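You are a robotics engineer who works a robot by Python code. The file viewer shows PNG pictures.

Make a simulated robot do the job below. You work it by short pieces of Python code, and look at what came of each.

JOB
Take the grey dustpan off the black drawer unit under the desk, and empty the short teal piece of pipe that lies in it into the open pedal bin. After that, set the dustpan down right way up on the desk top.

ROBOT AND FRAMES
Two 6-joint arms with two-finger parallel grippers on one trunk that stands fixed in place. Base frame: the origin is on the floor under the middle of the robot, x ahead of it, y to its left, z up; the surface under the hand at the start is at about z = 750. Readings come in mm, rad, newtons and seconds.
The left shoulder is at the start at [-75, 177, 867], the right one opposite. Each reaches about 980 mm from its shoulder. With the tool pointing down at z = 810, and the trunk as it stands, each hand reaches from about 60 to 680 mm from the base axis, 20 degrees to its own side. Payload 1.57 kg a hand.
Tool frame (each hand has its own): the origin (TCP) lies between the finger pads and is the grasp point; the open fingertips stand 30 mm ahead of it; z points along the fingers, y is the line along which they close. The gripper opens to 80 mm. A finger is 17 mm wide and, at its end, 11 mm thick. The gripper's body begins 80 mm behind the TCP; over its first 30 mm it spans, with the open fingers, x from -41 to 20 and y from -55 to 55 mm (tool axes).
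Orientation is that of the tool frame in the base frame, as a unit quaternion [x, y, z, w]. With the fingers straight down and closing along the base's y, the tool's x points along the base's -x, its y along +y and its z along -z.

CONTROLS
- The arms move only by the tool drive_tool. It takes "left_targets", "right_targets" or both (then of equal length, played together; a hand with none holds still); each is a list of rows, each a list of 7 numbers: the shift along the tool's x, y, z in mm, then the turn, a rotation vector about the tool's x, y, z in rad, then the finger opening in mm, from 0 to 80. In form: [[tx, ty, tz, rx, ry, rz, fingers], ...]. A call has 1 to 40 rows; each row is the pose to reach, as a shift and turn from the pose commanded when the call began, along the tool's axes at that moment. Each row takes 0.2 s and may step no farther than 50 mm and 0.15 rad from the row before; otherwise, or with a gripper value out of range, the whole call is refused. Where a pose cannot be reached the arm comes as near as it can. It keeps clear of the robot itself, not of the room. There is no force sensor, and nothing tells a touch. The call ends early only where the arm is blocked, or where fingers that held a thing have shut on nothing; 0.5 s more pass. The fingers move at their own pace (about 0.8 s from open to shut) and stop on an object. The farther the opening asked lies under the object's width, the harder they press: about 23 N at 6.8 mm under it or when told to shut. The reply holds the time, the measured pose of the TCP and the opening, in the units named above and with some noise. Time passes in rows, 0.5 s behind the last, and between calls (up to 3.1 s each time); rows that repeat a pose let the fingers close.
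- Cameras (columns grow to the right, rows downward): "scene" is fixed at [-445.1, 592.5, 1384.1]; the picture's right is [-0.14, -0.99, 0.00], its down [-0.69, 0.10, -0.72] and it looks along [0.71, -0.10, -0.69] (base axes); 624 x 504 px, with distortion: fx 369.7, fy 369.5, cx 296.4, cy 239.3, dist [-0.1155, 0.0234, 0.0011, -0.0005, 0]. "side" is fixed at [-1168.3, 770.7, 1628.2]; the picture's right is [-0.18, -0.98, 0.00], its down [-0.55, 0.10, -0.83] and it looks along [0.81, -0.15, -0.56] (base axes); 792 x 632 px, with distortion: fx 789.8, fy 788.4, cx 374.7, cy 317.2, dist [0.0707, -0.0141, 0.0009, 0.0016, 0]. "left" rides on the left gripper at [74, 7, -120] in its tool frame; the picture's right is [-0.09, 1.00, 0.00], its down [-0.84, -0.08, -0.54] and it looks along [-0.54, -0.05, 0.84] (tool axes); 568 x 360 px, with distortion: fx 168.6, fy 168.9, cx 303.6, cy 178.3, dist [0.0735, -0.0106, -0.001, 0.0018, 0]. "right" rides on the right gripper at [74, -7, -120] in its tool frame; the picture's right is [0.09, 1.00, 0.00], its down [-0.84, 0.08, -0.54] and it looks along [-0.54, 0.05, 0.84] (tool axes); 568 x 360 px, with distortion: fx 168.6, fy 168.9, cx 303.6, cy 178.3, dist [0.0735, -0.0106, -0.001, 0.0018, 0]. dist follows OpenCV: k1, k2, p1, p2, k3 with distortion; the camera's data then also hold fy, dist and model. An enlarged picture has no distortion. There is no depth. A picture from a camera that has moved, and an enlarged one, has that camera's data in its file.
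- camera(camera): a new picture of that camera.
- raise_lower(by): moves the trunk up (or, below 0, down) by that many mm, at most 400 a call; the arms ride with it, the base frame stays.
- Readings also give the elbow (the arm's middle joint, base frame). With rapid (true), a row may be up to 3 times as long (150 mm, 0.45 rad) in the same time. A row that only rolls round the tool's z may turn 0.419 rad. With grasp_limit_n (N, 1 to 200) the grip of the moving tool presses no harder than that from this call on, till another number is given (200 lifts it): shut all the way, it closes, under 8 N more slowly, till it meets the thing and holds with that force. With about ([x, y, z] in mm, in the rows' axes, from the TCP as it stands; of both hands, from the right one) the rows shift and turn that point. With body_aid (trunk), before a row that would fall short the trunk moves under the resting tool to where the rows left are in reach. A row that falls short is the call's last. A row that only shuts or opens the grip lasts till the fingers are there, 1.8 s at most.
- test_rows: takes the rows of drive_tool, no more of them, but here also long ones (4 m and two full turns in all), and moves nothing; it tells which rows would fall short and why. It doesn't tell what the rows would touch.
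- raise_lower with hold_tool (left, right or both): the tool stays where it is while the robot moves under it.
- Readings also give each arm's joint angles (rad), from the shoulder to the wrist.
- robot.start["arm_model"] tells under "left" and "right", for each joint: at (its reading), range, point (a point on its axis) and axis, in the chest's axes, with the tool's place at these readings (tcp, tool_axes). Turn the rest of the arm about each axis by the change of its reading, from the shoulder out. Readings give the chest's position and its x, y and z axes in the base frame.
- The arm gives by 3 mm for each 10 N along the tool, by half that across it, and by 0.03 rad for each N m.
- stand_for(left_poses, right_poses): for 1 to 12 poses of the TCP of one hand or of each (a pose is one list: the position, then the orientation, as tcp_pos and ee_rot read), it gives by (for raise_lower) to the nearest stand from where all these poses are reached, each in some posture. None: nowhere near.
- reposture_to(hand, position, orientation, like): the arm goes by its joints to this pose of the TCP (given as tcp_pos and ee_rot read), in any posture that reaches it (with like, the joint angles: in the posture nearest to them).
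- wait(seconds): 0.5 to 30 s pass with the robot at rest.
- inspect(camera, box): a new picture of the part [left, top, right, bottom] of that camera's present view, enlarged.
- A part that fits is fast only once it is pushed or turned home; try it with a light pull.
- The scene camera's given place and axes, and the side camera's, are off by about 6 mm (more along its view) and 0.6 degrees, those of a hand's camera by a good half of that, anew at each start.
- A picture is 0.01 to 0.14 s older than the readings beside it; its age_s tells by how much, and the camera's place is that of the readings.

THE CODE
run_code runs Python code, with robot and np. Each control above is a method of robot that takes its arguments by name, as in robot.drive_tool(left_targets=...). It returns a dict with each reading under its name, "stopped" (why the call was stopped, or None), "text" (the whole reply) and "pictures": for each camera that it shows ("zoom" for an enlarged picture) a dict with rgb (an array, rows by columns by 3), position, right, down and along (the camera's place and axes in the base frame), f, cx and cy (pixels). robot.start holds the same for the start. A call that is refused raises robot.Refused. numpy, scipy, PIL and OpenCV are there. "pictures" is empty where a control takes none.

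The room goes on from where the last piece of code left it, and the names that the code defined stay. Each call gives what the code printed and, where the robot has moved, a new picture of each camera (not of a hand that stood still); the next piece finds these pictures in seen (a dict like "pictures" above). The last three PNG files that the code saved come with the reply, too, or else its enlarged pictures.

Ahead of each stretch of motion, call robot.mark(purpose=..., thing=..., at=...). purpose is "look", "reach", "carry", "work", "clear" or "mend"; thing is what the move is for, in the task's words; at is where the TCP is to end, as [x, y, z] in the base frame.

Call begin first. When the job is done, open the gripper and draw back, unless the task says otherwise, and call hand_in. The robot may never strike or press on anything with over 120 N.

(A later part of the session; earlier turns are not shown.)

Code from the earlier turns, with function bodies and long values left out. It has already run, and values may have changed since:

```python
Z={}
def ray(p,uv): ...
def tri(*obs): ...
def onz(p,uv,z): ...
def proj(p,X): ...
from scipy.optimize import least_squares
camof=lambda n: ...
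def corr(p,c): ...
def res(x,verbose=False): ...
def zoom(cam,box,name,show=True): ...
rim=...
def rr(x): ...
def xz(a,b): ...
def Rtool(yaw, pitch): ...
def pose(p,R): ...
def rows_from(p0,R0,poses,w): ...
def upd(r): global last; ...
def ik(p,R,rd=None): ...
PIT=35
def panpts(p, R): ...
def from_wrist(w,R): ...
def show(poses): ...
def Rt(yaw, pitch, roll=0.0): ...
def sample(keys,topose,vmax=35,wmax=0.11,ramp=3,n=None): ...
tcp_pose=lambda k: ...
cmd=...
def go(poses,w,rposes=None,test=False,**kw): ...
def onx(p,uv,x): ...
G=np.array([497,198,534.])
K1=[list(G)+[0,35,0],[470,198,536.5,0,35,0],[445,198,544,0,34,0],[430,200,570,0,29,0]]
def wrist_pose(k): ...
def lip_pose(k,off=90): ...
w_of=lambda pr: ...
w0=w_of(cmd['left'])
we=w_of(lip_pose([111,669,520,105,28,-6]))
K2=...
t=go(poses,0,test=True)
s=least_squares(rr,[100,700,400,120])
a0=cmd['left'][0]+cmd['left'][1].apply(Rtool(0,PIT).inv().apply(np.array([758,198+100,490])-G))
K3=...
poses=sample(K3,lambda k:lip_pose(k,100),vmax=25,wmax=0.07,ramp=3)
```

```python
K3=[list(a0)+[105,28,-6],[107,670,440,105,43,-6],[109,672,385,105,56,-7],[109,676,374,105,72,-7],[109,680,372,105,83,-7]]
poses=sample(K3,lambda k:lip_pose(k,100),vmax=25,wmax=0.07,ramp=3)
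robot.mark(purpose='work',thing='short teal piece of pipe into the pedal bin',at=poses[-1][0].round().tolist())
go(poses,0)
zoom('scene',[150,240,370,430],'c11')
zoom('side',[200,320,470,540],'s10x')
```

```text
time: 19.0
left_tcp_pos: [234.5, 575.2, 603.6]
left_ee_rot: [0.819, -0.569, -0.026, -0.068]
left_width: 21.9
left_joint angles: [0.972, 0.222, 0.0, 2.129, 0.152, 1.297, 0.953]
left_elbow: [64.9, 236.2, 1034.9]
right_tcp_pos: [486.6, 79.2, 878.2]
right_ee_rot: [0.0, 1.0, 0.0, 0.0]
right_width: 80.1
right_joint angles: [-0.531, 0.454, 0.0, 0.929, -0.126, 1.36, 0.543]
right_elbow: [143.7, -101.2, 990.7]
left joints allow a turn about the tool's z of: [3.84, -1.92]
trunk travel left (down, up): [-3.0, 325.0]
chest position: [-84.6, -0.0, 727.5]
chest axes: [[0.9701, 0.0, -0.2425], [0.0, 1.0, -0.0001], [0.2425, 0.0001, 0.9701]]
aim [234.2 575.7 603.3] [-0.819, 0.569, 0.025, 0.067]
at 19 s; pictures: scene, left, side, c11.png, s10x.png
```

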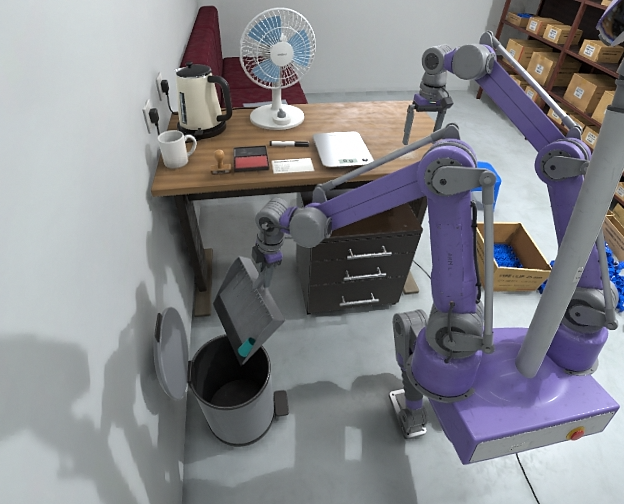

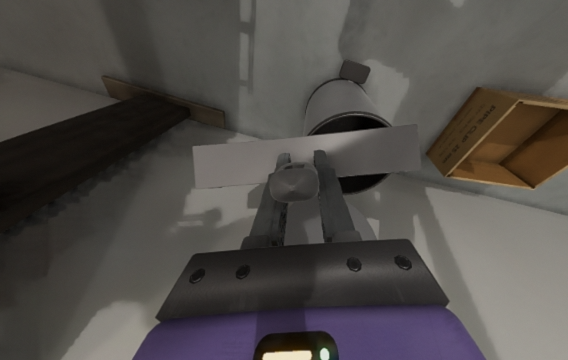

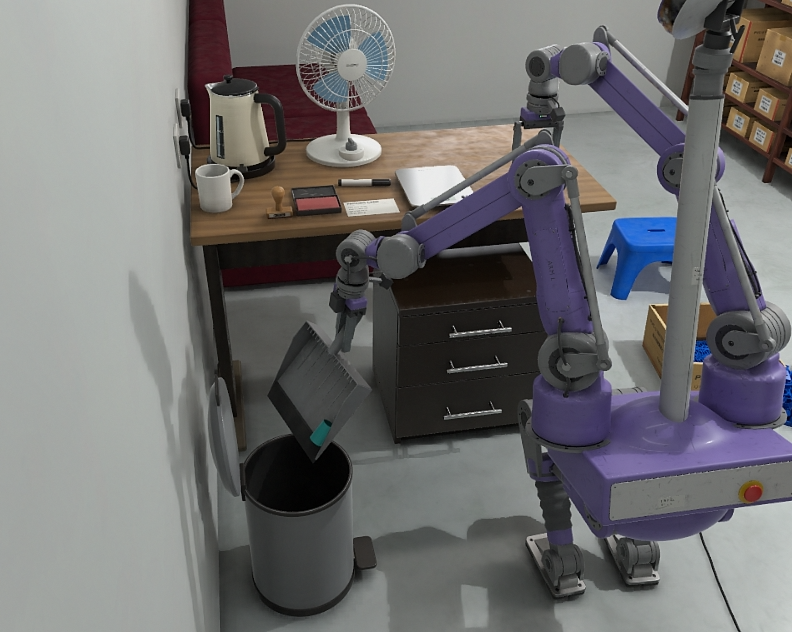

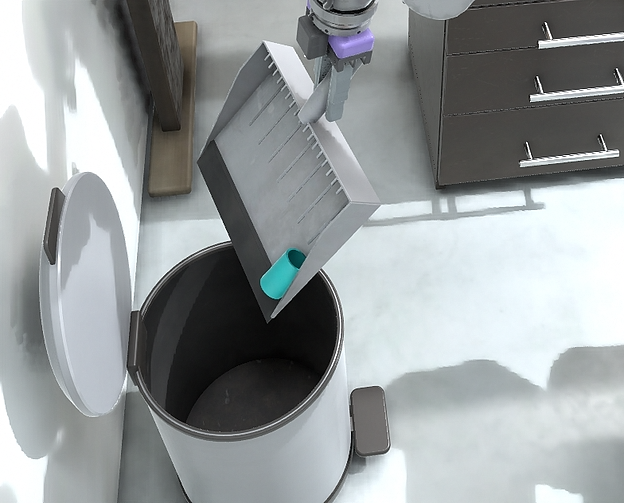

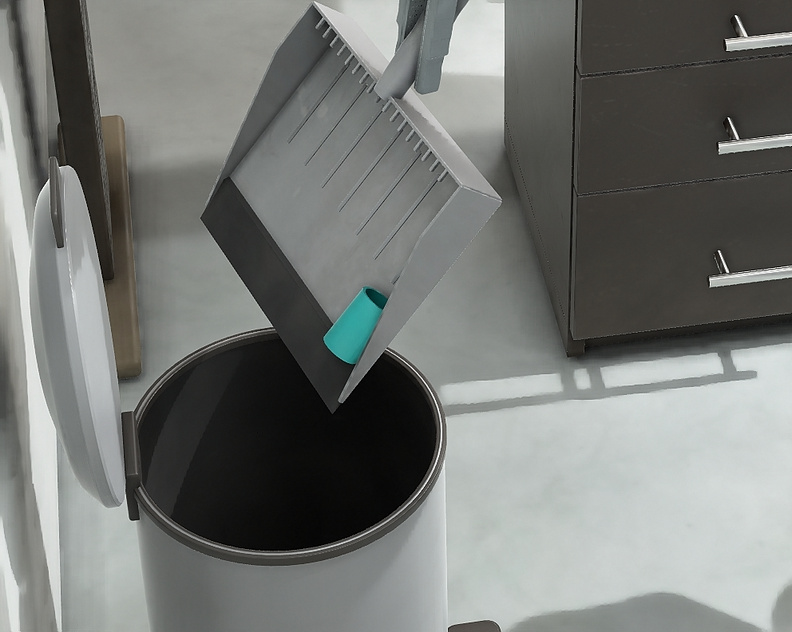

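```python
K4=[[109,680,372,105,83,-7],[108,688,370,105,106,-7]]
poses=sample(K4,lambda k:lip_pose(k,100),vmax=25,wmax=0.08,ramp=2)
show(poses); t=go(poses,0,test=True);print(t)
if t.startswith('every'):
    robot.mark(purpose='work',thing='short teal piece of pipe into the pedal bin',at=poses[-1][0].round().tolist())
    go(poses,0)
    zoom('scene',[150,240,370,430],'c12')
    zoom('side',[200,320,470,540],'s11')
```

```text
[233.4 578.7 604.9] [0.99, 0.23, 2.12, 0.17, 1.31, 0.94] lipL [ 88.4 672.6 370.2] lipR [316.5 756.9 389.8] bR [353.4 619.8 549.9]
[229.9 592.3 611.4] [1.03, 0.27, 2.09, 0.22, 1.35, 0.88] lipL [ 88.3 673.6 370. ] lipR [316.2 758.9 388.4] bR [350.7 630.5 556. ]
[225.5 609.3 618.4] [1.08, 0.32, 2.05, 0.27, 1.42, 0.83] lipL [ 88.1 674.9 369.8] lipR [315.7 761.3 386.6] bR [347.3 643.9 562.7]
[221.  626.8 624.2] [1.13, 0.38, 2.02, 0.32, 1.48, 0.79] lipL [ 88.  676.1 369.6] lipR [315.3 763.5 384.7] bR [343.8 657.8 568.6]
[216.4 644.7 629. ] [1.17, 0.44, 1.98, 0.37, 1.55, 0.75] lipL [ 87.9 677.4 369.5] lipR [314.9 765.7 382.8] bR [340.1 672.1 573.6]
[211.7 662.9 632.6] [1.2, 0.52, 1.95, 0.41, 1.61, 0.72] lipL [ 87.7 678.6 369.3] lipR [314.6 767.8 380.8] bR [336.4 686.7 577.7]
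[207.9 677.9 634.6] [1.23, 0.58, 1.92, 0.44, 1.67, 0.7] lipL [ 87.6 679.7 369.2] lipR [314.3 769.4 379.2] bR [333.3 698.8 580.3]
[207.  681.2 635. ] [1.24, 0.6, 1.91, 0.44, 1.68, 0.7] lipL [ 87.6 679.9 369.1] lipR [314.2 769.7 378.8] bR [332.6 701.6 580.8]
every row is in reach
time: 20.9
left_tcp_pos: [205.7, 681.2, 634.8]
left_ee_rot: [0.818, -0.558, 0.126, 0.059]
left_width: 21.9
left_joint angles: [1.234, 0.592, 0.0, 1.913, 0.442, 1.676, 0.702]
left_elbow: [73.3, 357.0, 982.3]
right_tcp_pos: [486.6, 79.2, 878.2]
right_ee_rot: [0.0, 1.0, 0.0, 0.0]
right_width: 80.1
right_joint angles: [-0.531, 0.454, 0.0, 0.929, -0.126, 1.36, 0.543]
right_elbow: [143.7, -101.2, 990.7]
left joints allow a turn about the tool's z of: [3.665, -2.269]
trunk travel left (down, up): [-3.0, 325.0]
chest position: [-84.6, -0.0, 727.5]
chest axes: [[0.9701, 0.0, -0.2426], [-0.0001, 1.0, -0.0001], [0.2426, 0.0001, 0.9701]]
aim [207.  681.2 635. ] [-0.817, 0.559, -0.127, -0.063]
at 21 s; pictures: scene, left, side, c12.png, s11.png
```

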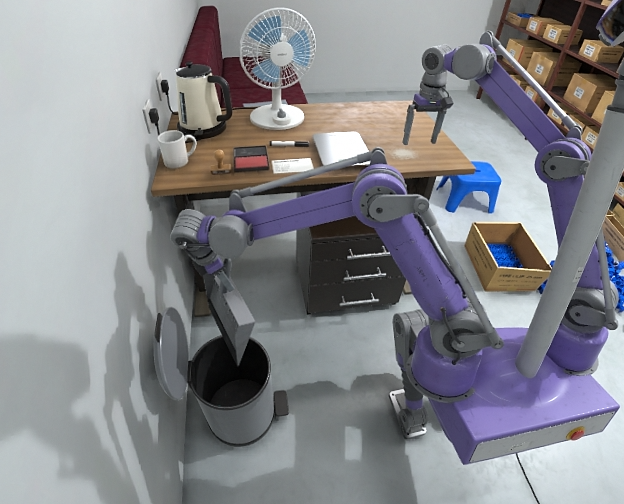

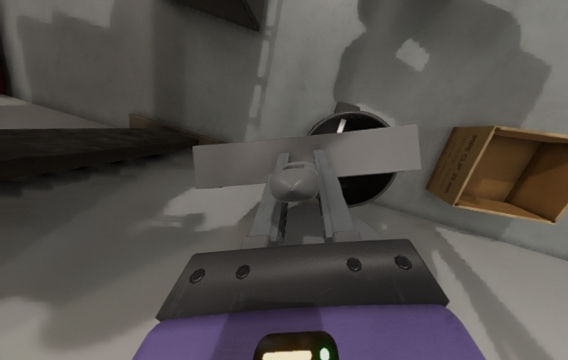

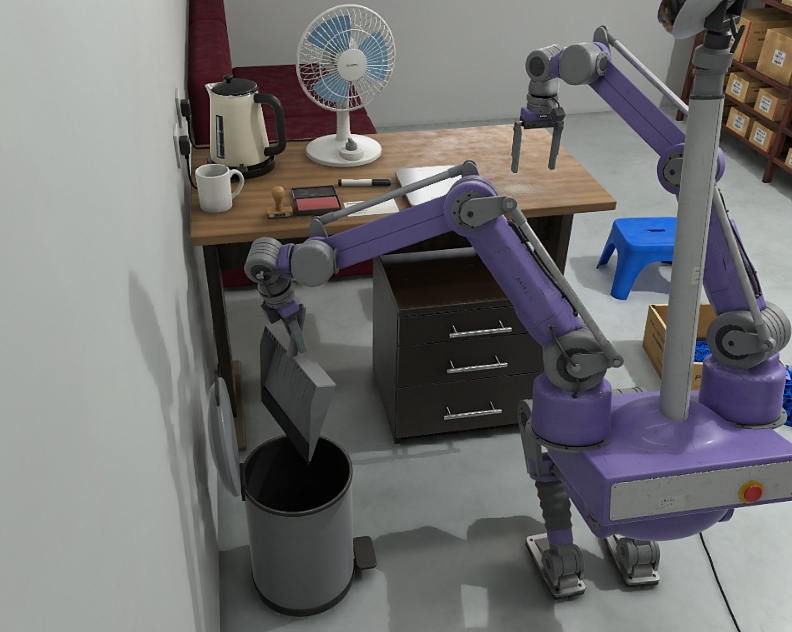

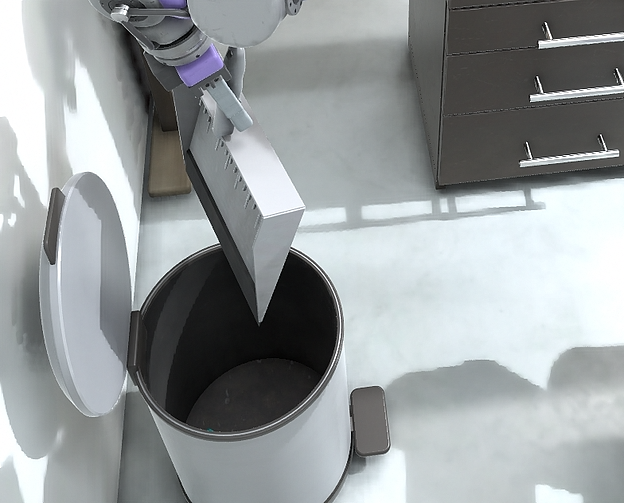

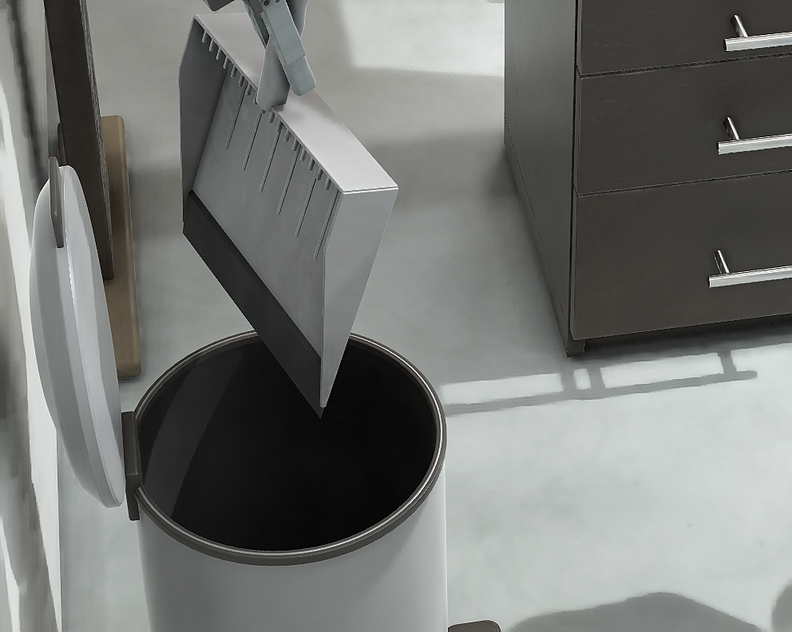

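```python
zoom('scene',[200,378,260,422],'c13')
zoom('right',[230,140,370,230],'r4')
w0=w_of(cmd['left']);print(w0)
END=np.array([606,22,794.]); we=w_of((END,Rt(0,35)))
K5=[list(w0)+[105,106,-7],[185,600,925,93,76,-3],[185,430,1000,70,46,0],[215,265,1012,37,35,0],[305,105,1002,9,35,0],[395,32,975,0,35,0],list(we+[-2,0,22])+[0,35,0],list(we)+[0,35,0]]
poses=sample(K5,wrist_pose,vmax=36,wmax=0.12,ramp=5)
print(len(poses)); show(poses)
rp0=cmd['right'][0]
rposes=sample([list(rp0)+[0,90,0],[440,-100,885,0,90,0],[370,-260,885,0,90,0]],tcp_pose,n=18)
rposes=rposes+[rposes[-1]]*(len(poses)-len(rposes))
print(go(poses,0,rposes,test=True))
```

```text
[176.7 735.  846.1]
36
[206.8 681.1 635.3] [1.23, 0.59, 1.91, 0.44, 1.68, 0.7] lipL [ 87.  680.8 369.6] lipR [313.8 770.3 379.3] bR [332.4 701.4 581.1]
[205.3 680.1 637.5] [1.23, 0.57, 1.91, 0.43, 1.66, 0.69] lipL [ 83.8 686.8 372.7] lipR [311.5 774.  382.8] bR [330.7 700.5 582.9]
[202.1 677.8 643.2] [1.23, 0.53, 1.91, 0.39, 1.62, 0.67] lipL [ 76.6 701.1 381.2] lipR [306.4 782.4 392. ] bR [327.  698.1 587.6]
[197.5 674.1 653.2] [1.22, 0.46, 1.9, 0.34, 1.55, 0.63] lipL [ 67.2 723.5 397.3] lipR [300.2 795.  408.7] bR [321.9 694.2 596.3]
[193.1 669.3 667.3] [1.2, 0.38, 1.89, 0.28, 1.47, 0.6] lipL [ 59.4 750.4 421.4] lipR [296.  808.7 433. ] bR [317.  688.8 609. ]
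[190.1 663.8 683.9] [1.19, 0.29, 1.87, 0.22, 1.38, 0.56] lipL [ 56.1 776.8 451. ] lipR [295.9 820.6 462.2] bR [313.7 682.4 624.6]
[188.8 657.2 702.3] [1.17, 0.2, 1.85, 0.17, 1.29, 0.52] lipL [ 58.1 800.8 485. ] lipR [300.2 829.4 495.2] bR [312.3 674.6 642.5]
[189.3 649.5 722.6] [1.15, 0.11, 1.81, 0.12, 1.19, 0.49] lipL [ 65.4 821.9 523. ] lipR [308.9 834.6 531.9] bR [312.9 665.3 662.7]
[192.3 641.7 745.1] [1.13, 0.03, 1.77, 0.08, 1.1, 0.46] lipL [ 78.6 840.6 565. ] lipR [322.4 836.9 572.2] bR [316.3 655.5 685.6]
[198.  632.6 769.1] [1.11, -0.06, 1.73, 0.04, 1.0, 0.43] lipL [ 97.8 855.3 610. ] lipR [340.9 834.6 615.2] bR [322.6 643.8 710.4]
[206.5 620.8 793.9] [1.09, -0.14, 1.67, 0.01, 0.9, 0.4] lipL [123.5 864.  656.5] lipR [364.4 825.6 659.7] bR [332.  628.5 736.5]
[218.2 604.4 818. ] [1.05, -0.23, 1.62, -0.01, 0.8, 0.37] lipL [156.1 864.6 702.3] lipR [393.3 807.3 703.5] bR [344.7 607.3 762.3]
[233.2 580.8 838.3] [1.01, -0.32, 1.56, -0.03, 0.71, 0.35] lipL [196.5 853.3 741.7] lipR [427.7 775.1 741.7] bR [360.6 576.5 784.6]
[250.3 552.  850.3] [0.95, -0.4, 1.52, -0.03, 0.64, 0.32] lipL [240.9 831.  766.7] lipR [463.8 731.8 766.7] bR [377.8 538.5 798.6]
[269.3 523.6 860.3] [0.88, -0.46, 1.48, -0.03, 0.58, 0.3] lipL [287.3 805.3 787.9] lipR [500.1 686.  787.9] bR [396.1 500.4 810.4]
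[288.8 495.2 868.8] [0.81, -0.51, 1.44, -0.05, 0.53, 0.29] lipL [333.5 776.2 805.8] lipR [534.8 638.3 805.8] bR [414.1 462.2 820.5]
[308.2 466.1 875.8] [0.72, -0.55, 1.41, -0.08, 0.49, 0.31] lipL [378.1 743.6 820.5] lipR [566.7 588.8 820.5] bR [431.  423.5 828.8]
[326.7 436.2 881.1] [0.63, -0.58, 1.39, -0.14, 0.46, 0.35] lipL [420.4 707.7 831.8] lipR [595.4 537.7 831.8] bR [446.3 384.3 835.1]
[343.8 405.2 884.6] [0.54, -0.6, 1.37, -0.21, 0.43, 0.41] lipL [459.4 668.9 839.2] lipR [620.3 485.5 839.2] bR [459.4 344.4 839.3]
[359.1 373.1 885.8] [0.43, -0.62, 1.35, -0.3, 0.43, 0.49] lipL [494.3 627.6 841.8] lipR [641.  432.6 841.8] bR [470.  303.9 840.8]
[373.5 340.6 885.6] [0.32, -0.62, 1.35, -0.4, 0.44, 0.58] lipL [526.5 584.8 841.6] lipR [659.  379.8 841.6] bR [479.2 263.7 840.6]
[388.6 308.4 885.1] [0.21, -0.61, 1.35, -0.5, 0.45, 0.67] lipL [558.3 541.2 841.1] lipR [676.  327.5 841.1] bR [488.6 224.2 840.1]
[404.1 276.4 884.2] [0.11, -0.59, 1.35, -0.59, 0.47, 0.75] lipL [589.3 497.2 840.2] lipR [692.2 275.9 840.2] bR [498.2 185.7 839.2]
[420.2 244.7 882.9] [0.01, -0.56, 1.37, -0.65, 0.49, 0.81] lipL [619.5 452.8 838.9] lipR [707.6 225.2 838.9] bR [508.1 147.9 837.9]
[436.8 213.3 881.4] [-0.07, -0.52, 1.39, -0.7, 0.5, 0.85] lipL [648.9 408.3 837.4] lipR [722.4 175.6 837.4] bR [518.4 111.1 836.4]
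[454.  182.2 879.5] [-0.15, -0.47, 1.41, -0.74, 0.51, 0.87] lipL [677.5 364.  835.5] lipR [736.8 127.4 835.5] bR [529.2  75.3 834.5]
[471.8 151.5 877.3] [-0.21, -0.41, 1.43, -0.76, 0.52, 0.88] lipL [705.2 320.4 833.3] lipR [751.1  80.8 833.3] bR [540.9  40.5 832.3]
[490.6 121.4 874.7] [-0.27, -0.34, 1.45, -0.78, 0.53, 0.89] lipL [732.5 277.9 830.7] lipR [765.8  36.1 830.7] bR [553.8   7.  829.7]
[511.3  92.7 870.8] [-0.31, -0.27, 1.47, -0.78, 0.53, 0.87] lipL [760.7 236.9 826.8] lipR [781.9  -6.2 826.8] bR [568.7 -24.7 825.8]
[533.8  65.8 865.1] [-0.34, -0.19, 1.49, -0.77, 0.52, 0.85] lipL [789.5 198.6 821.1] lipR [799.7 -45.1 821.1] bR [585.9 -54.1 820.1]
[558.9  42.2 856.4] [-0.36, -0.1, 1.51, -0.76, 0.51, 0.83] lipL [818.9 166.3 812.4] lipR [820.8 -77.7 812.4] bR [606.8 -79.4 811.4]
[585.8  27.7 841.4] [-0.37, -0.0, 1.54, -0.75, 0.51, 0.82] lipL [846.8 149.7 797.4] lipR [846.8 -94.3 797.4] bR [632.8 -94.3 796.4]
[602.8  22.2 820.1] [-0.36, 0.06, 1.59, -0.75, 0.51, 0.81] lipL [863.8 144.2 776.1] lipR [863.8 -99.8 776.1] bR [649.8 -99.8 775.1]
[605.7  22.  802.6] [-0.36, 0.08, 1.64, -0.74, 0.5, 0.8] lipL [866.7 144.  758.6] lipR [ 866.7 -100.   758.6] bR [ 652.7 -100.   757.6]
[606.   22.  795.2] [-0.35, 0.09, 1.67, -0.74, 0.5, 0.8] lipL [867.  144.  751.2] lipR [ 867.  -100.   751.2] bR [ 653.  -100.   750.2]
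[606.  22. 794.] [-0.35, 0.09, 1.67, -0.74, 0.5, 0.8] lipL [867. 144. 750.] lipR [ 867. -100.  750.] bR [ 653. -100.  749.]
left hand would fall short: row 13, 14, 15, 16, 17, 18, 19, 20, 21, 22, 23, 24, 25, 26, 27, 28, 29, 30, 31, 32, 33, 34, 35, 36 (row 13: the arm would meet the robot's body; short by 7.0 mm and 0.017 rad; the last pose is in reach with the trunk moved by 100.0 mm; with body_aid the robot looks for a place from which the rows are in reach)
at 21 s; pictures: scene, side, c13.png, r4.png
```

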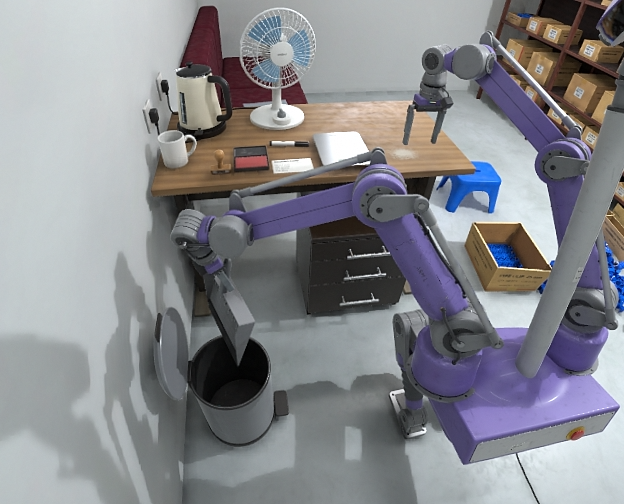

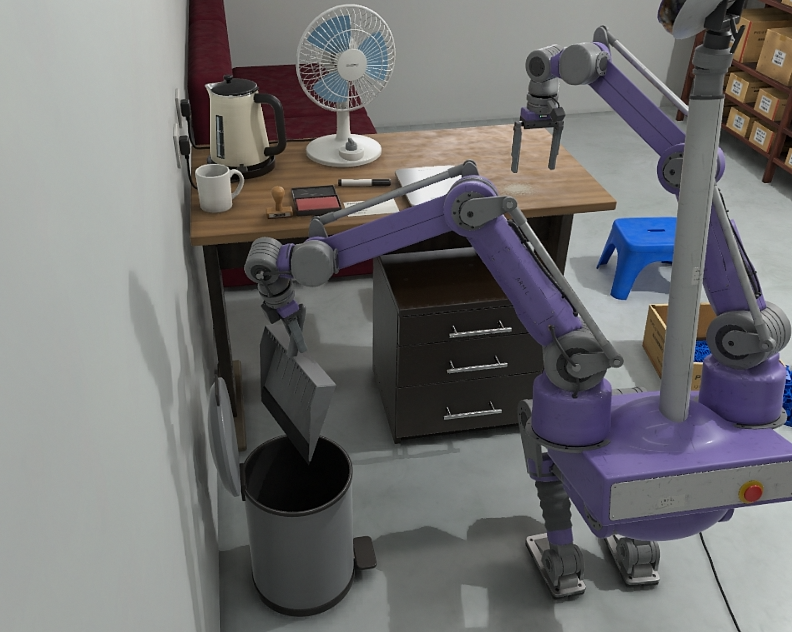

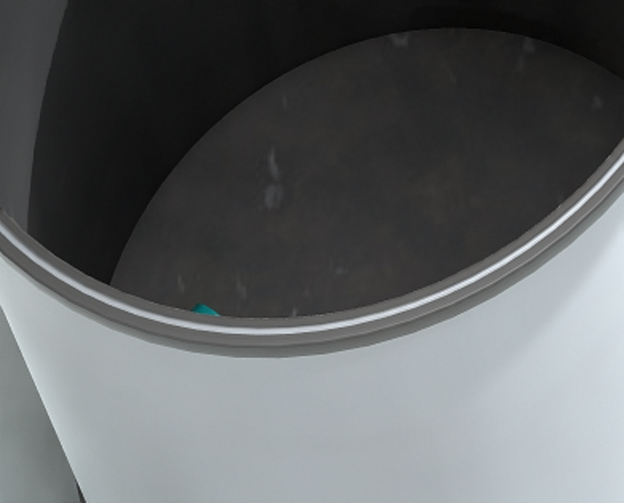

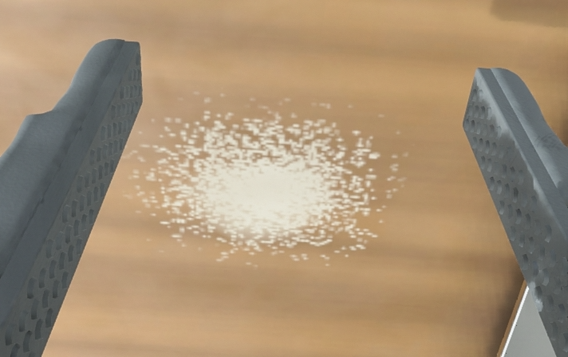

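```python
boxes={'lid':([-25,815,330],[228,865,616]),'wall':([-900,895,0],[1100,1000,2000]),'desk':([483,-149,722],[1031,889,749]),
'stamp':([530,645,749],[580,715,826]),'mug':([575,740,749],[675,875,850]),'pad':([530,520,749],[670,645,775]),'scale':([510,195,749],[730,367,771]),
'kettle':([740,620,749],[960,860,1010]),'fan':([790,310,749],[1000,600,1180])}
gp=np.array([[x,y,z] for x in np.linspace(544,758,5) for y in np.linspace(76,320,6) for z in (489,)]+[[544,76,540],[544,320,540]])
gp=Rtool(0,PIT).inv().apply(gp-G)
def clear(pr):
    X=pr[1].apply(gp)+pr[0]
    return {k:np.linalg.norm(np.maximum(0,np.maximum(np.array(a)-X,X-np.array(b))),axis=1).min() for k,(a,b) in boxes.items()}
K5=[list(w0)+[105,106,-7],[185,640,955,88,95,-4],[205,520,1060,68,72,0],[225,410,1105,48,50,0],[255,275,1085,27,38,0],[315,125,1030,8,35,0],[395,35,978,0,35,0],list(we+[-2,0,22])+[0,35,0],list(we)+[0,35,0]]
poses=sample(K5,wrist_pose,vmax=36,wmax=0.12,ramp=5)
for pr in poses:
    c=clear(pr);k=min(c,key=c.get);print(pr[0],ik(*pr).round(2).tolist(),k,round(c[k]))
rposes=sample([list(rp0)+[0,90,0],[440,-100,885,0,90,0],[370,-260,885,0,90,0]],tcp_pose,n=18)
rposes=rposes+[rposes[-1]]*(len(poses)-len(rposes))
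print(len(poses),go(poses,0,rposes,test=True))
```

```text
[206.8 680.6 635.9] [1.24, 0.59, 1.91, 0.44, 1.68, 0.7] lid 77
[205.5 676.4 641.9] [1.23, 0.57, 1.9, 0.43, 1.68, 0.68] lid 79
[202.4 666.8 656.2] [1.23, 0.52, 1.88, 0.41, 1.67, 0.63] lid 85
[198.2 652.2 679.4] [1.23, 0.44, 1.84, 0.38, 1.65, 0.56] lid 94
[194.5 635.6 708. ] [1.22, 0.34, 1.78, 0.33, 1.61, 0.47] lid 101
[193.1 621.2 735.2] [1.21, 0.25, 1.72, 0.3, 1.56, 0.38] lid 102
[194.6 610.6 760.3] [1.19, 0.16, 1.66, 0.26, 1.49, 0.3] lid 89
[199.  603.3 784.7] [1.18, 0.09, 1.59, 0.23, 1.41, 0.23] lid 68
[206.4 597.4 808.5] [1.16, 0.03, 1.52, 0.21, 1.33, 0.17] lid 47
[217.3 591.  831.3] [1.14, -0.03, 1.46, 0.2, 1.24, 0.12] lid 30
[231.8 582.2 852.5] [1.11, -0.09, 1.4, 0.2, 1.14, 0.07] lid 48
[249.1 572.3 873.2] [1.08, -0.14, 1.35, 0.21, 1.04, 0.02] desk 42
[268.  561.4 894.4] [1.04, -0.19, 1.3, 0.23, 0.95, -0.03] desk 0
[288.7 546.8 914.9] [1.0, -0.23, 1.25, 0.25, 0.85, -0.08] stamp 10
[310.7 526.  931.9] [0.95, -0.28, 1.22, 0.28, 0.76, -0.13] stamp 11
[331.3 499.  940.9] [0.87, -0.33, 1.19, 0.29, 0.69, -0.15] stamp 16
[350.4 470.1 946.5] [0.8, -0.37, 1.18, 0.29, 0.62, -0.16] stamp 32
[368.2 440.  949.9] [0.71, -0.41, 1.17, 0.27, 0.56, -0.14] stamp 46
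[384.6 408.9 951.4] [0.61, -0.44, 1.17, 0.22, 0.51, -0.1] stamp 56
[399.5 377.1 951. ] [0.51, -0.46, 1.17, 0.14, 0.46, -0.02] stamp 72
[413.1 344.8 948.7] [0.4, -0.48, 1.17, 0.02, 0.44, 0.09] fan 91
[426.1 312.4 944.7] [0.29, -0.48, 1.18, -0.11, 0.42, 0.23] fan 78
[438.9 280.2 939.2] [0.19, -0.48, 1.2, -0.25, 0.42, 0.36] fan 83
[451.6 248.1 932.4] [0.09, -0.47, 1.23, -0.38, 0.42, 0.49] fan 83
[464.5 216.4 924.4] [-0.01, -0.44, 1.26, -0.5, 0.43, 0.6] fan 78
[477.6 185.1 915.3] [-0.09, -0.41, 1.3, -0.58, 0.45, 0.68] fan 70
[491.4 154.4 905.3] [-0.17, -0.37, 1.35, -0.65, 0.47, 0.74] fan 58
[506.6 124.3 895.4] [-0.23, -0.31, 1.39, -0.69, 0.49, 0.78] fan 52
[523.6  95.1 886. ] [-0.29, -0.25, 1.42, -0.72, 0.5, 0.8] scale 70
[542.6  67.5 875.3] [-0.33, -0.17, 1.46, -0.73, 0.5, 0.81] scale 59
[563.9  43.6 861. ] [-0.35, -0.09, 1.5, -0.74, 0.51, 0.81] scale 53
[587.   28.7 841.2] [-0.36, -0.0, 1.54, -0.75, 0.51, 0.82] desk 47
[603.   22.2 819.9] [-0.36, 0.06, 1.59, -0.74, 0.51, 0.81] desk 26
[605.7  22.  802.5] [-0.36, 0.08, 1.64, -0.74, 0.5, 0.8] desk 9
[606.   22.  795.1] [-0.35, 0.09, 1.67, -0.74, 0.5, 0.8] desk 1
[606.  22. 794.] [-0.35, 0.09, 1.67, -0.74, 0.5, 0.8] desk 0
36 left hand would fall short: row 16, 17, 18, 19, 20, 21, 22, 23, 24, 25, 26, 27, 28, 29, 30, 31, 32, 33, 34, 35, 36 (row 16: the arm would meet the robot's body; short by 25.0 mm and 0.07 rad; the last pose is in reach with the trunk moved by 100.0 mm; with body_aid the robot looks for a place from which the rows are in reach)
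at 21 s; pictures: scene, side
```

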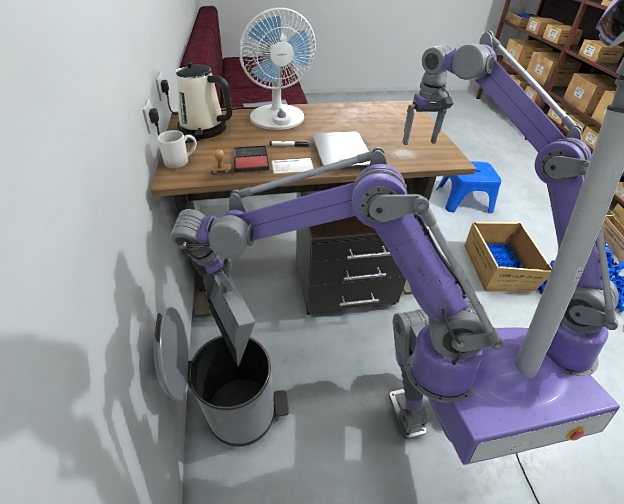

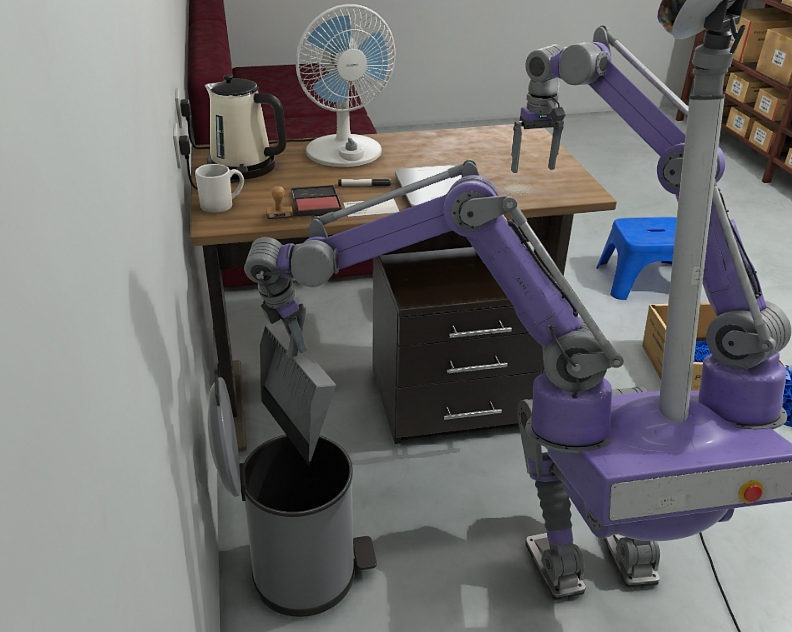

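```python
from scipy.interpolate import BSpline
ks=np.array(list(w0)+[105,106]); ke=np.array(list(we)+[0,35])
kpre=ke+[0,0,45,0,0]
nc=8; kn=np.concatenate([[0]*3,np.linspace(0,1,nc-2),[1]*3]); tt=np.linspace(0,1,40)
def curve(x,tt=tt):
    cp=np.vstack([ks,x.reshape(-1,5),kpre,ke]); K=BSpline(kn,cp,3)(tt)
    return np.c_[K,-7*np.clip(1-tt/0.35,0,1)**2]
def cost(x):
    K=curve(x); r=[]
    PS=[wrist_pose(k) for k in K]
    W=K[:,:5]*[1,1,1,4,4]
    r+=list((np.diff(W,axis=0)/25).ravel())+list((np.diff(W,2,axis=0)/6).ravel())
    for t,pr in zip(tt,PS):
        c=clear(pr); q=ik(*pr)
        dxy=np.linalg.norm((pr[0]-END)[:2])
        for k,v in c.items():
            need=68 if k not in('desk','scale') else min(65,dxy*1.0+(0 if k=='desk' else 50))
            r.append(max(0,need-v)/2)
        r.append(max(0,np.interp(q[0],[0.4,0.55,0.8,1.3],[-0.36,-0.25,-0.2,-0.15])-q[1])*150)
        r.append(max(0,0.7-q[2])*100); r.append(max(0,0.4-q[4])*100)
    return np.array(r)
x0=np.array([[170,690,930,100,100],[170,590,1090,90,85],[260,420,1170,65,52],[310,230,1100,25,38],[390,50,1010,2,35]],float).ravel()
so=least_squares(cost,x0,x_scale=np.tile([10,10,10,2,2],5),max_nfev=40)
K5=curve(so.x)
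poses=sample(K5,wrist_pose,vmax=36,wmax=0.12,ramp=5)
for pr in poses:
    c=clear(pr);k=min(c,key=c.get);print(pr[0],ik(*pr).round(2).tolist(),k,round(c[k]))
print(K5[::4])
rposes=sample([list(rp0)+[0,90,0],[440,-100,885,0,90,0],[370,-260,885,0,90,0]],tcp_pose,n=18)
rposes=rposes+[rposes[-1]]*(len(poses)-len(rposes))
print(len(poses),go(poses[:40],0,rposes[:40],test=True))
```

```text
[206.9 680.7 635.9] [1.23, 0.59, 1.91, 0.44, 1.68, 0.7] lid 76
[206.1 677.1 642.4] [1.23, 0.57, 1.9, 0.43, 1.67, 0.69] lid 76
[204.3 668.7 657.7] [1.23, 0.51, 1.88, 0.4, 1.65, 0.66] lid 77
[202.  655.8 682.2] [1.22, 0.43, 1.83, 0.37, 1.61, 0.62] lid 78
[200.  640.8 712.8] [1.21, 0.33, 1.77, 0.32, 1.56, 0.57] lid 80
[199.5 626.4 744.8] [1.2, 0.23, 1.69, 0.28, 1.5, 0.53] lid 81
[200.8 613.2 777.5] [1.18, 0.14, 1.6, 0.23, 1.44, 0.5] lid 79
[204.6 601.7 810.5] [1.16, 0.06, 1.51, 0.19, 1.37, 0.47] lid 74
[211.3 592.2 843.7] [1.13, -0.0, 1.41, 0.15, 1.29, 0.46] lid 68
[221.  584.  876.5] [1.1, -0.05, 1.31, 0.11, 1.2, 0.45] lid 80
[233.4 575.8 908.4] [1.06, -0.09, 1.22, 0.06, 1.12, 0.46] desk 112
[248.6 566.1 938.6] [1.02, -0.12, 1.14, 0.01, 1.03, 0.48] desk 89
[266.4 553.6 966.2] [0.96, -0.15, 1.06, -0.05, 0.95, 0.5] desk 88
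[286.7 537.  989.6] [0.89, -0.17, 0.99, -0.1, 0.88, 0.54] stamp 75
[ 308.3  515.2 1006.7] [0.82, -0.19, 0.94, -0.16, 0.82, 0.57] stamp 67
[ 329.7  489.  1016.1] [0.73, -0.21, 0.9, -0.21, 0.78, 0.61] stamp 76
[ 349.7  460.2 1018.9] [0.63, -0.23, 0.89, -0.26, 0.76, 0.64] stamp 84
[ 368.   430.3 1017.3] [0.54, -0.25, 0.88, -0.3, 0.74, 0.67] stamp 88
[ 384.9  399.7 1012.9] [0.44, -0.27, 0.89, -0.34, 0.74, 0.7] stamp 91
[ 400.5  368.8 1006.5] [0.34, -0.28, 0.9, -0.38, 0.74, 0.73] stamp 91
[415.1 337.7 999.1] [0.25, -0.29, 0.92, -0.42, 0.74, 0.75] stamp 88
[429.1 306.4 991.1] [0.16, -0.3, 0.95, -0.46, 0.74, 0.78] fan 95
[442.7 275.  983. ] [0.07, -0.3, 0.98, -0.5, 0.74, 0.8] fan 77
[456.1 243.4 975.1] [-0.02, -0.29, 1.01, -0.53, 0.74, 0.82] fan 82
[469.5 211.8 967.3] [-0.1, -0.28, 1.04, -0.57, 0.73, 0.83] fan 89
[482.8 180.2 959.2] [-0.17, -0.26, 1.08, -0.6, 0.72, 0.84] fan 87
[496.1 148.8 950.8] [-0.23, -0.23, 1.12, -0.63, 0.71, 0.84] fan 79
[509.7 117.6 941.6] [-0.29, -0.2, 1.16, -0.65, 0.69, 0.84] fan 64
[523.8  87.2 931. ] [-0.34, -0.17, 1.21, -0.67, 0.67, 0.83] fan 74
[539.   58.3 918. ] [-0.37, -0.13, 1.26, -0.69, 0.64, 0.82] scale 79
[556.8  33.9 900.1] [-0.4, -0.08, 1.33, -0.71, 0.6, 0.81] scale 80
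[576.8  19.8 875.2] [-0.4, -0.02, 1.42, -0.72, 0.56, 0.8] desk 70
[593.8  17.8 845.9] [-0.38, 0.03, 1.51, -0.73, 0.53, 0.8] desk 47
[602.9  20.3 819.9] [-0.36, 0.06, 1.59, -0.74, 0.51, 0.8] desk 25
[605.6  21.7 802.5] [-0.36, 0.08, 1.64, -0.74, 0.51, 0.8] desk 8
[606.   22.  795.1] [-0.35, 0.09, 1.67, -0.74, 0.5, 0.8] desk 1
[606.  22. 794.] [-0.35, 0.09, 1.67, -0.74, 0.5, 0.8] desk 0
[[ 176.7  735.   846.1  105.   106.    -7. ]
 [ 189.8  644.8  953.    98.    93.9   -3.5]
 [ 207.4  556.1 1053.    90.7   80.1   -1.2]
 [ 236.   469.8 1136.9   82.4   63.9   -0.1]
 [ 267.9  381.1 1183.2   70.1   52.    -0. ]
 [ 296.2  285.9 1178.8   52.3   48.9   -0. ]
 [ 323.6  185.2 1144.    31.9   48.3   -0. ]
 [ 353.6   89.4 1097.9   13.    44.5   -0. ]
 [ 386.7   30.  1040.7    1.5   39.5   -0. ]
 [ 416.7   19.4  972.9   -0.5   35.9   -0. ]]
37 every row is in reach
at 21 s; pictures: scene, side
```

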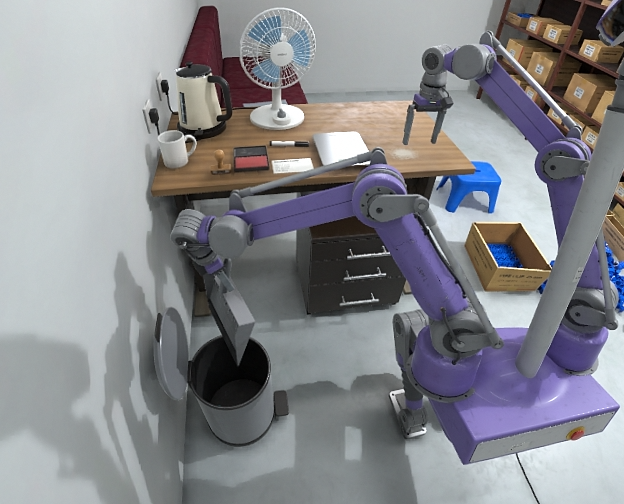

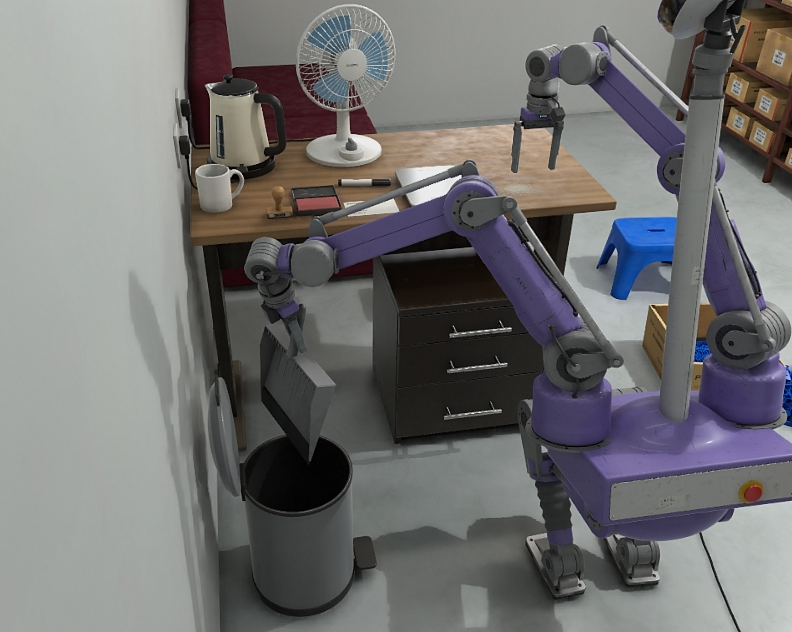

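```python
robot.mark(purpose='carry',thing='grey dustpan',at=END.tolist())
go(poses,0,rposes)
zoom('left',[170,70,440,260],'l7')
zoom('scene',[340,90,480,190],'c14')
zoom('side',[450,115,620,230],'s12')
```

```text
time: 28.6
left_tcp_pos: [607.7, 21.7, 795.5]
left_ee_rot: [-0.001, 0.885, 0.001, 0.465]
left_width: 21.9
left_joint angles: [-0.353, 0.093, 0.0, 1.667, -0.745, 0.499, 0.81]
left_elbow: [54.9, 168.1, 1049.3]
right_tcp_pos: [369.2, -260.2, 884.5]
right_ee_rot: [0.0, 1.0, 0.0, 0.0]
right_width: 80.1
right_joint angles: [0.257, -0.161, 0.0, 1.124, 0.063, 1.333, -0.265]
right_elbow: [-28.1, -161.9, 1059.9]
left joints allow a turn about the tool's z of: [3.84, -2.094]
right joints allow a turn about the tool's z of: [3.142, -2.618]
trunk travel left (down, up): [-3.0, 325.0]
chest position: [-84.7, -0.1, 727.5]
chest axes: [[0.9702, 0.0, -0.2425], [0.0, 1.0, 0.0], [0.2425, 0.0, 0.9702]]
aim [606.  22. 794.] [-0.0, 0.887, 0.0, 0.462]
at 29 s; pictures: scene, right, left, side, l7.png, c14.png, s12.png
```

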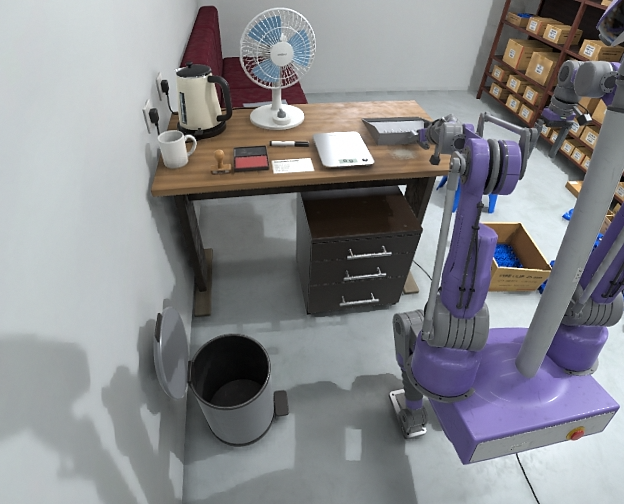

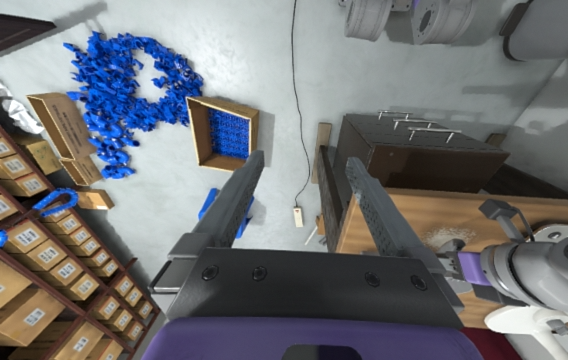

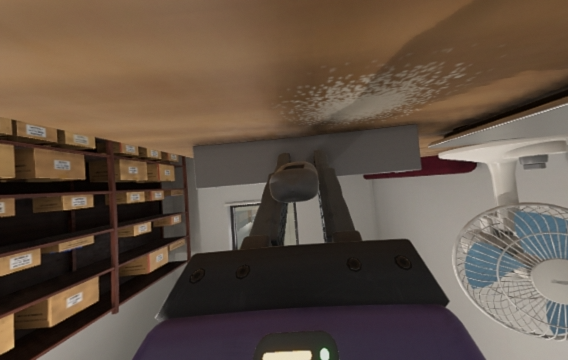

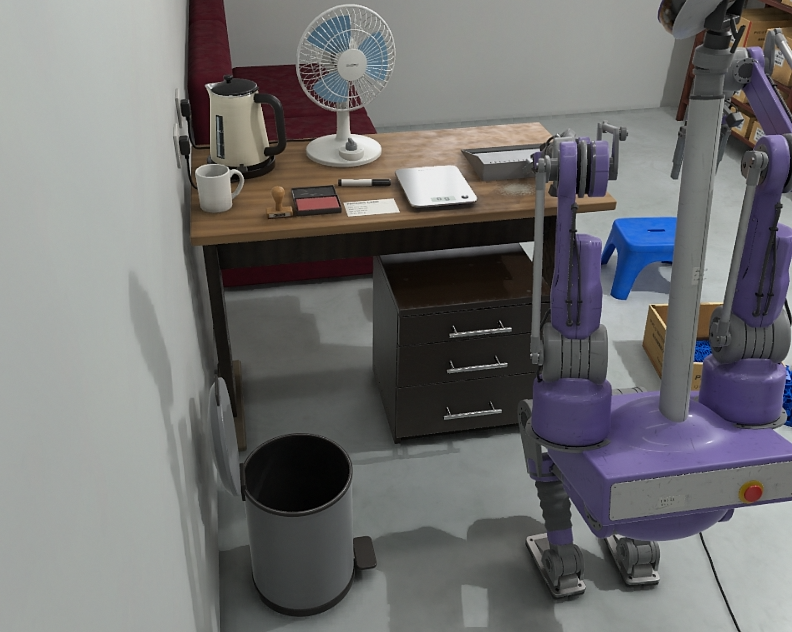

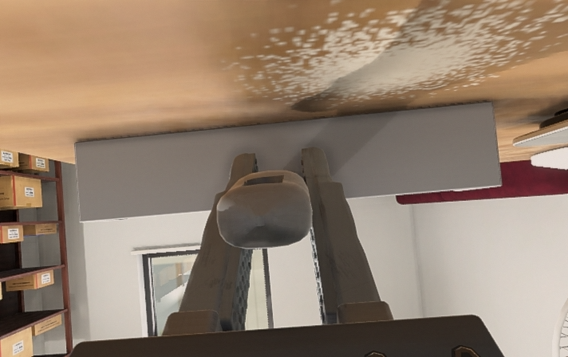

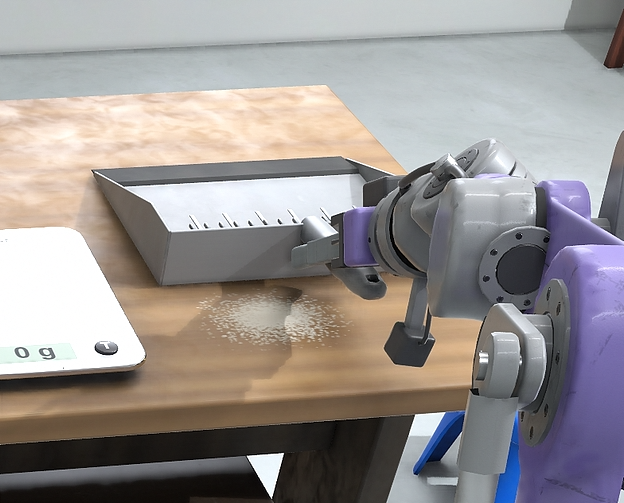

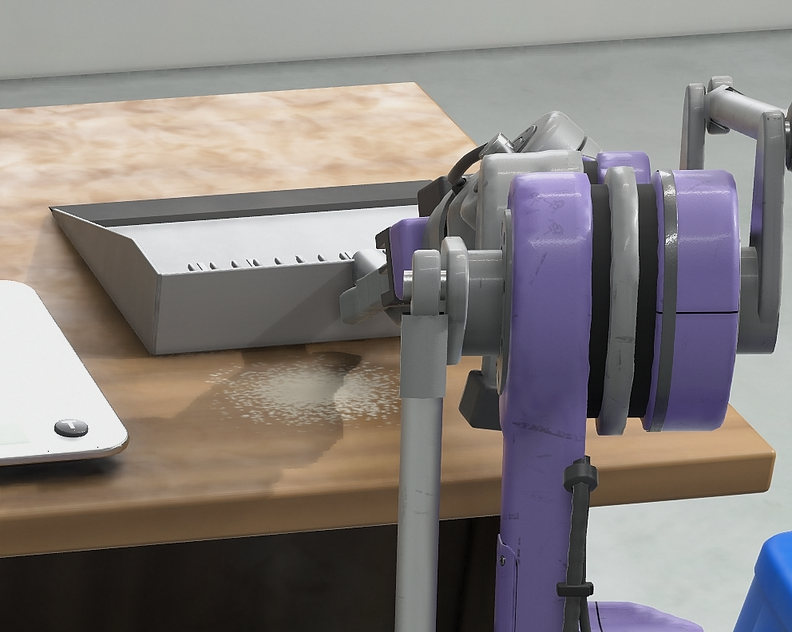

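```python
OUT=[480,40,905]
poses=[cmd['left']]+sample([list(END)+[0,35,0],[560,22,835,0,35,0],OUT+[0,35,0]],tcp_pose,vmax=32,ramp=3)
ws=[60]+list(np.minimum(80,60+10*np.arange(1,len(poses))))
t=go(poses,ws,test=True);print(t)
if t.startswith('every'):
    robot.mark(purpose='clear',thing='grey dustpan',at=OUT)
    go(poses,ws)
    zoom('scene',[340,90,480,190],'c15')
    zoom('scene',[160,320,300,450],'c16')
    zoom('side',[180,0,620,260],'s13')
```

```text
every row is in reach
time: 31.4
left_tcp_pos: [480.3, 40.6, 906.8]
left_ee_rot: [0.0, 0.887, 0.0, 0.462]
left_width: 79.9
left_joint angles: [-0.468, -0.319, 0.0, 1.37, -0.869, 0.586, 0.956]
left_elbow: [-69.7, 225.8, 1057.9]
right_tcp_pos: [369.2, -260.2, 884.5]
right_ee_rot: [0.0, 1.0, 0.0, 0.0]
right_width: 80.1
right_joint angles: [0.257, -0.161, 0.0, 1.124, 0.063, 1.333, -0.265]
right_elbow: [-23.0, -163.1, 1060.4]
left joints allow a turn about the tool's z of: [3.84, -1.92]
trunk travel left (down, up): [-3.0, 325.0]
chest position: [-84.7, -0.1, 727.5]
chest axes: [[0.9702, 0.0, -0.2425], [0.0, 1.0, 0.0], [0.2425, 0.0, 0.9702]]
aim [480.  40. 905.] [0.0, 0.887, 0.0, 0.462]
at 31 s; pictures: scene, left, side, c15.png, c16.png, s13.png
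```

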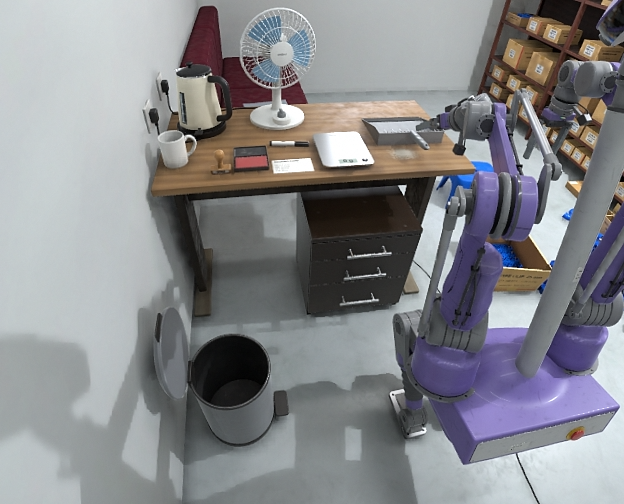

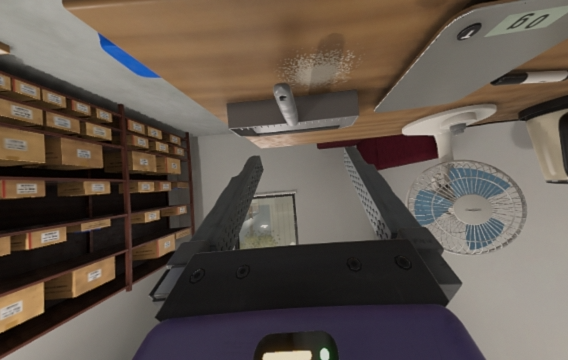

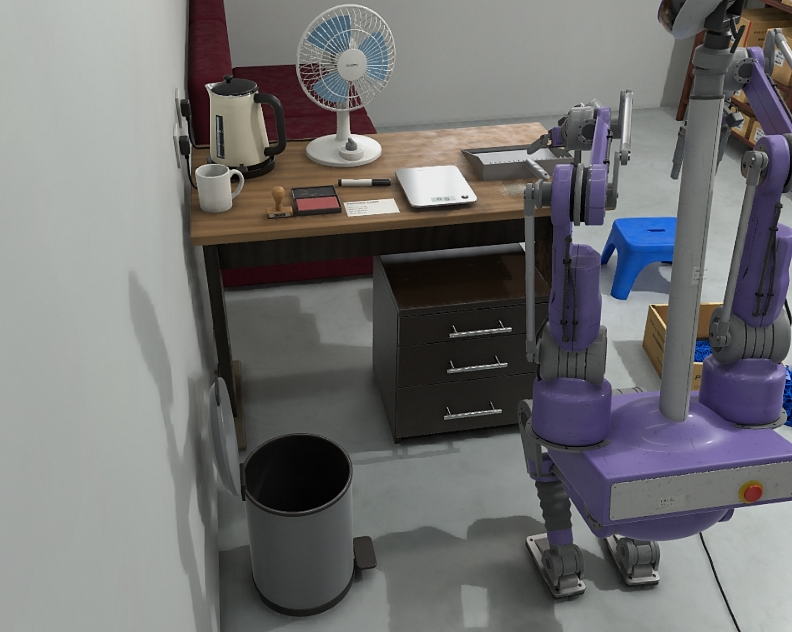

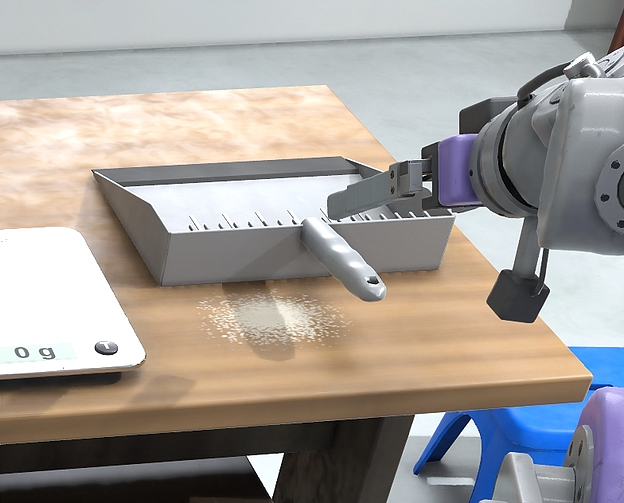

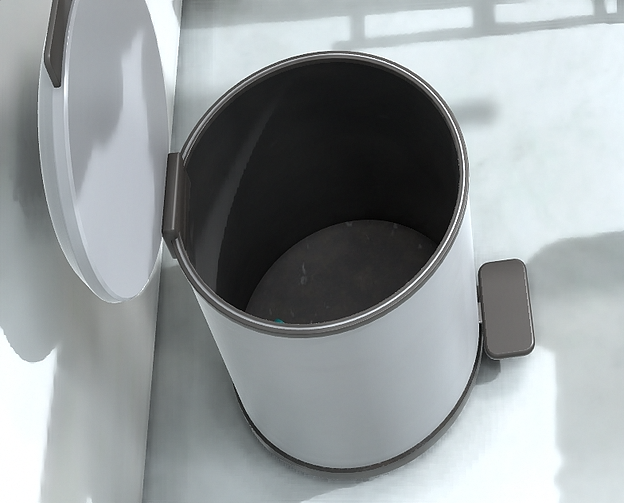

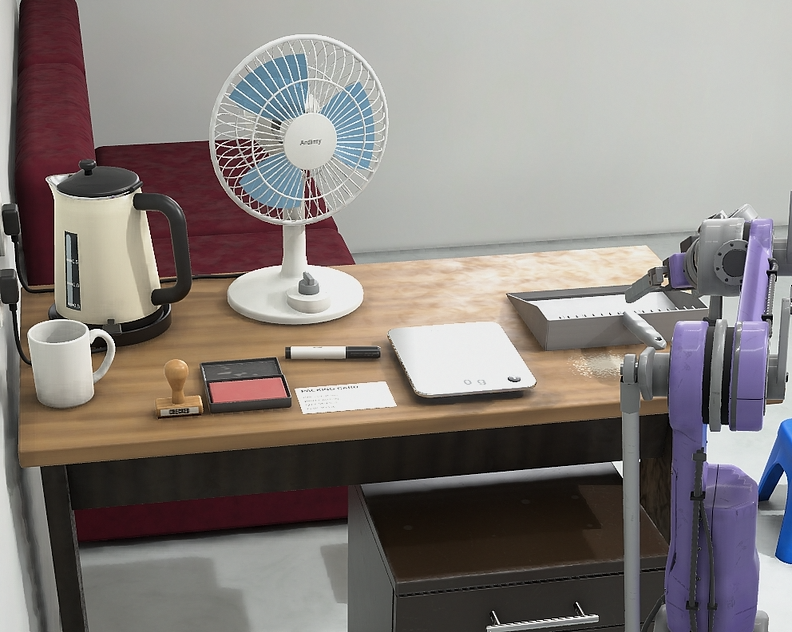

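Request:
hand_in()

```text
Handed in.
```

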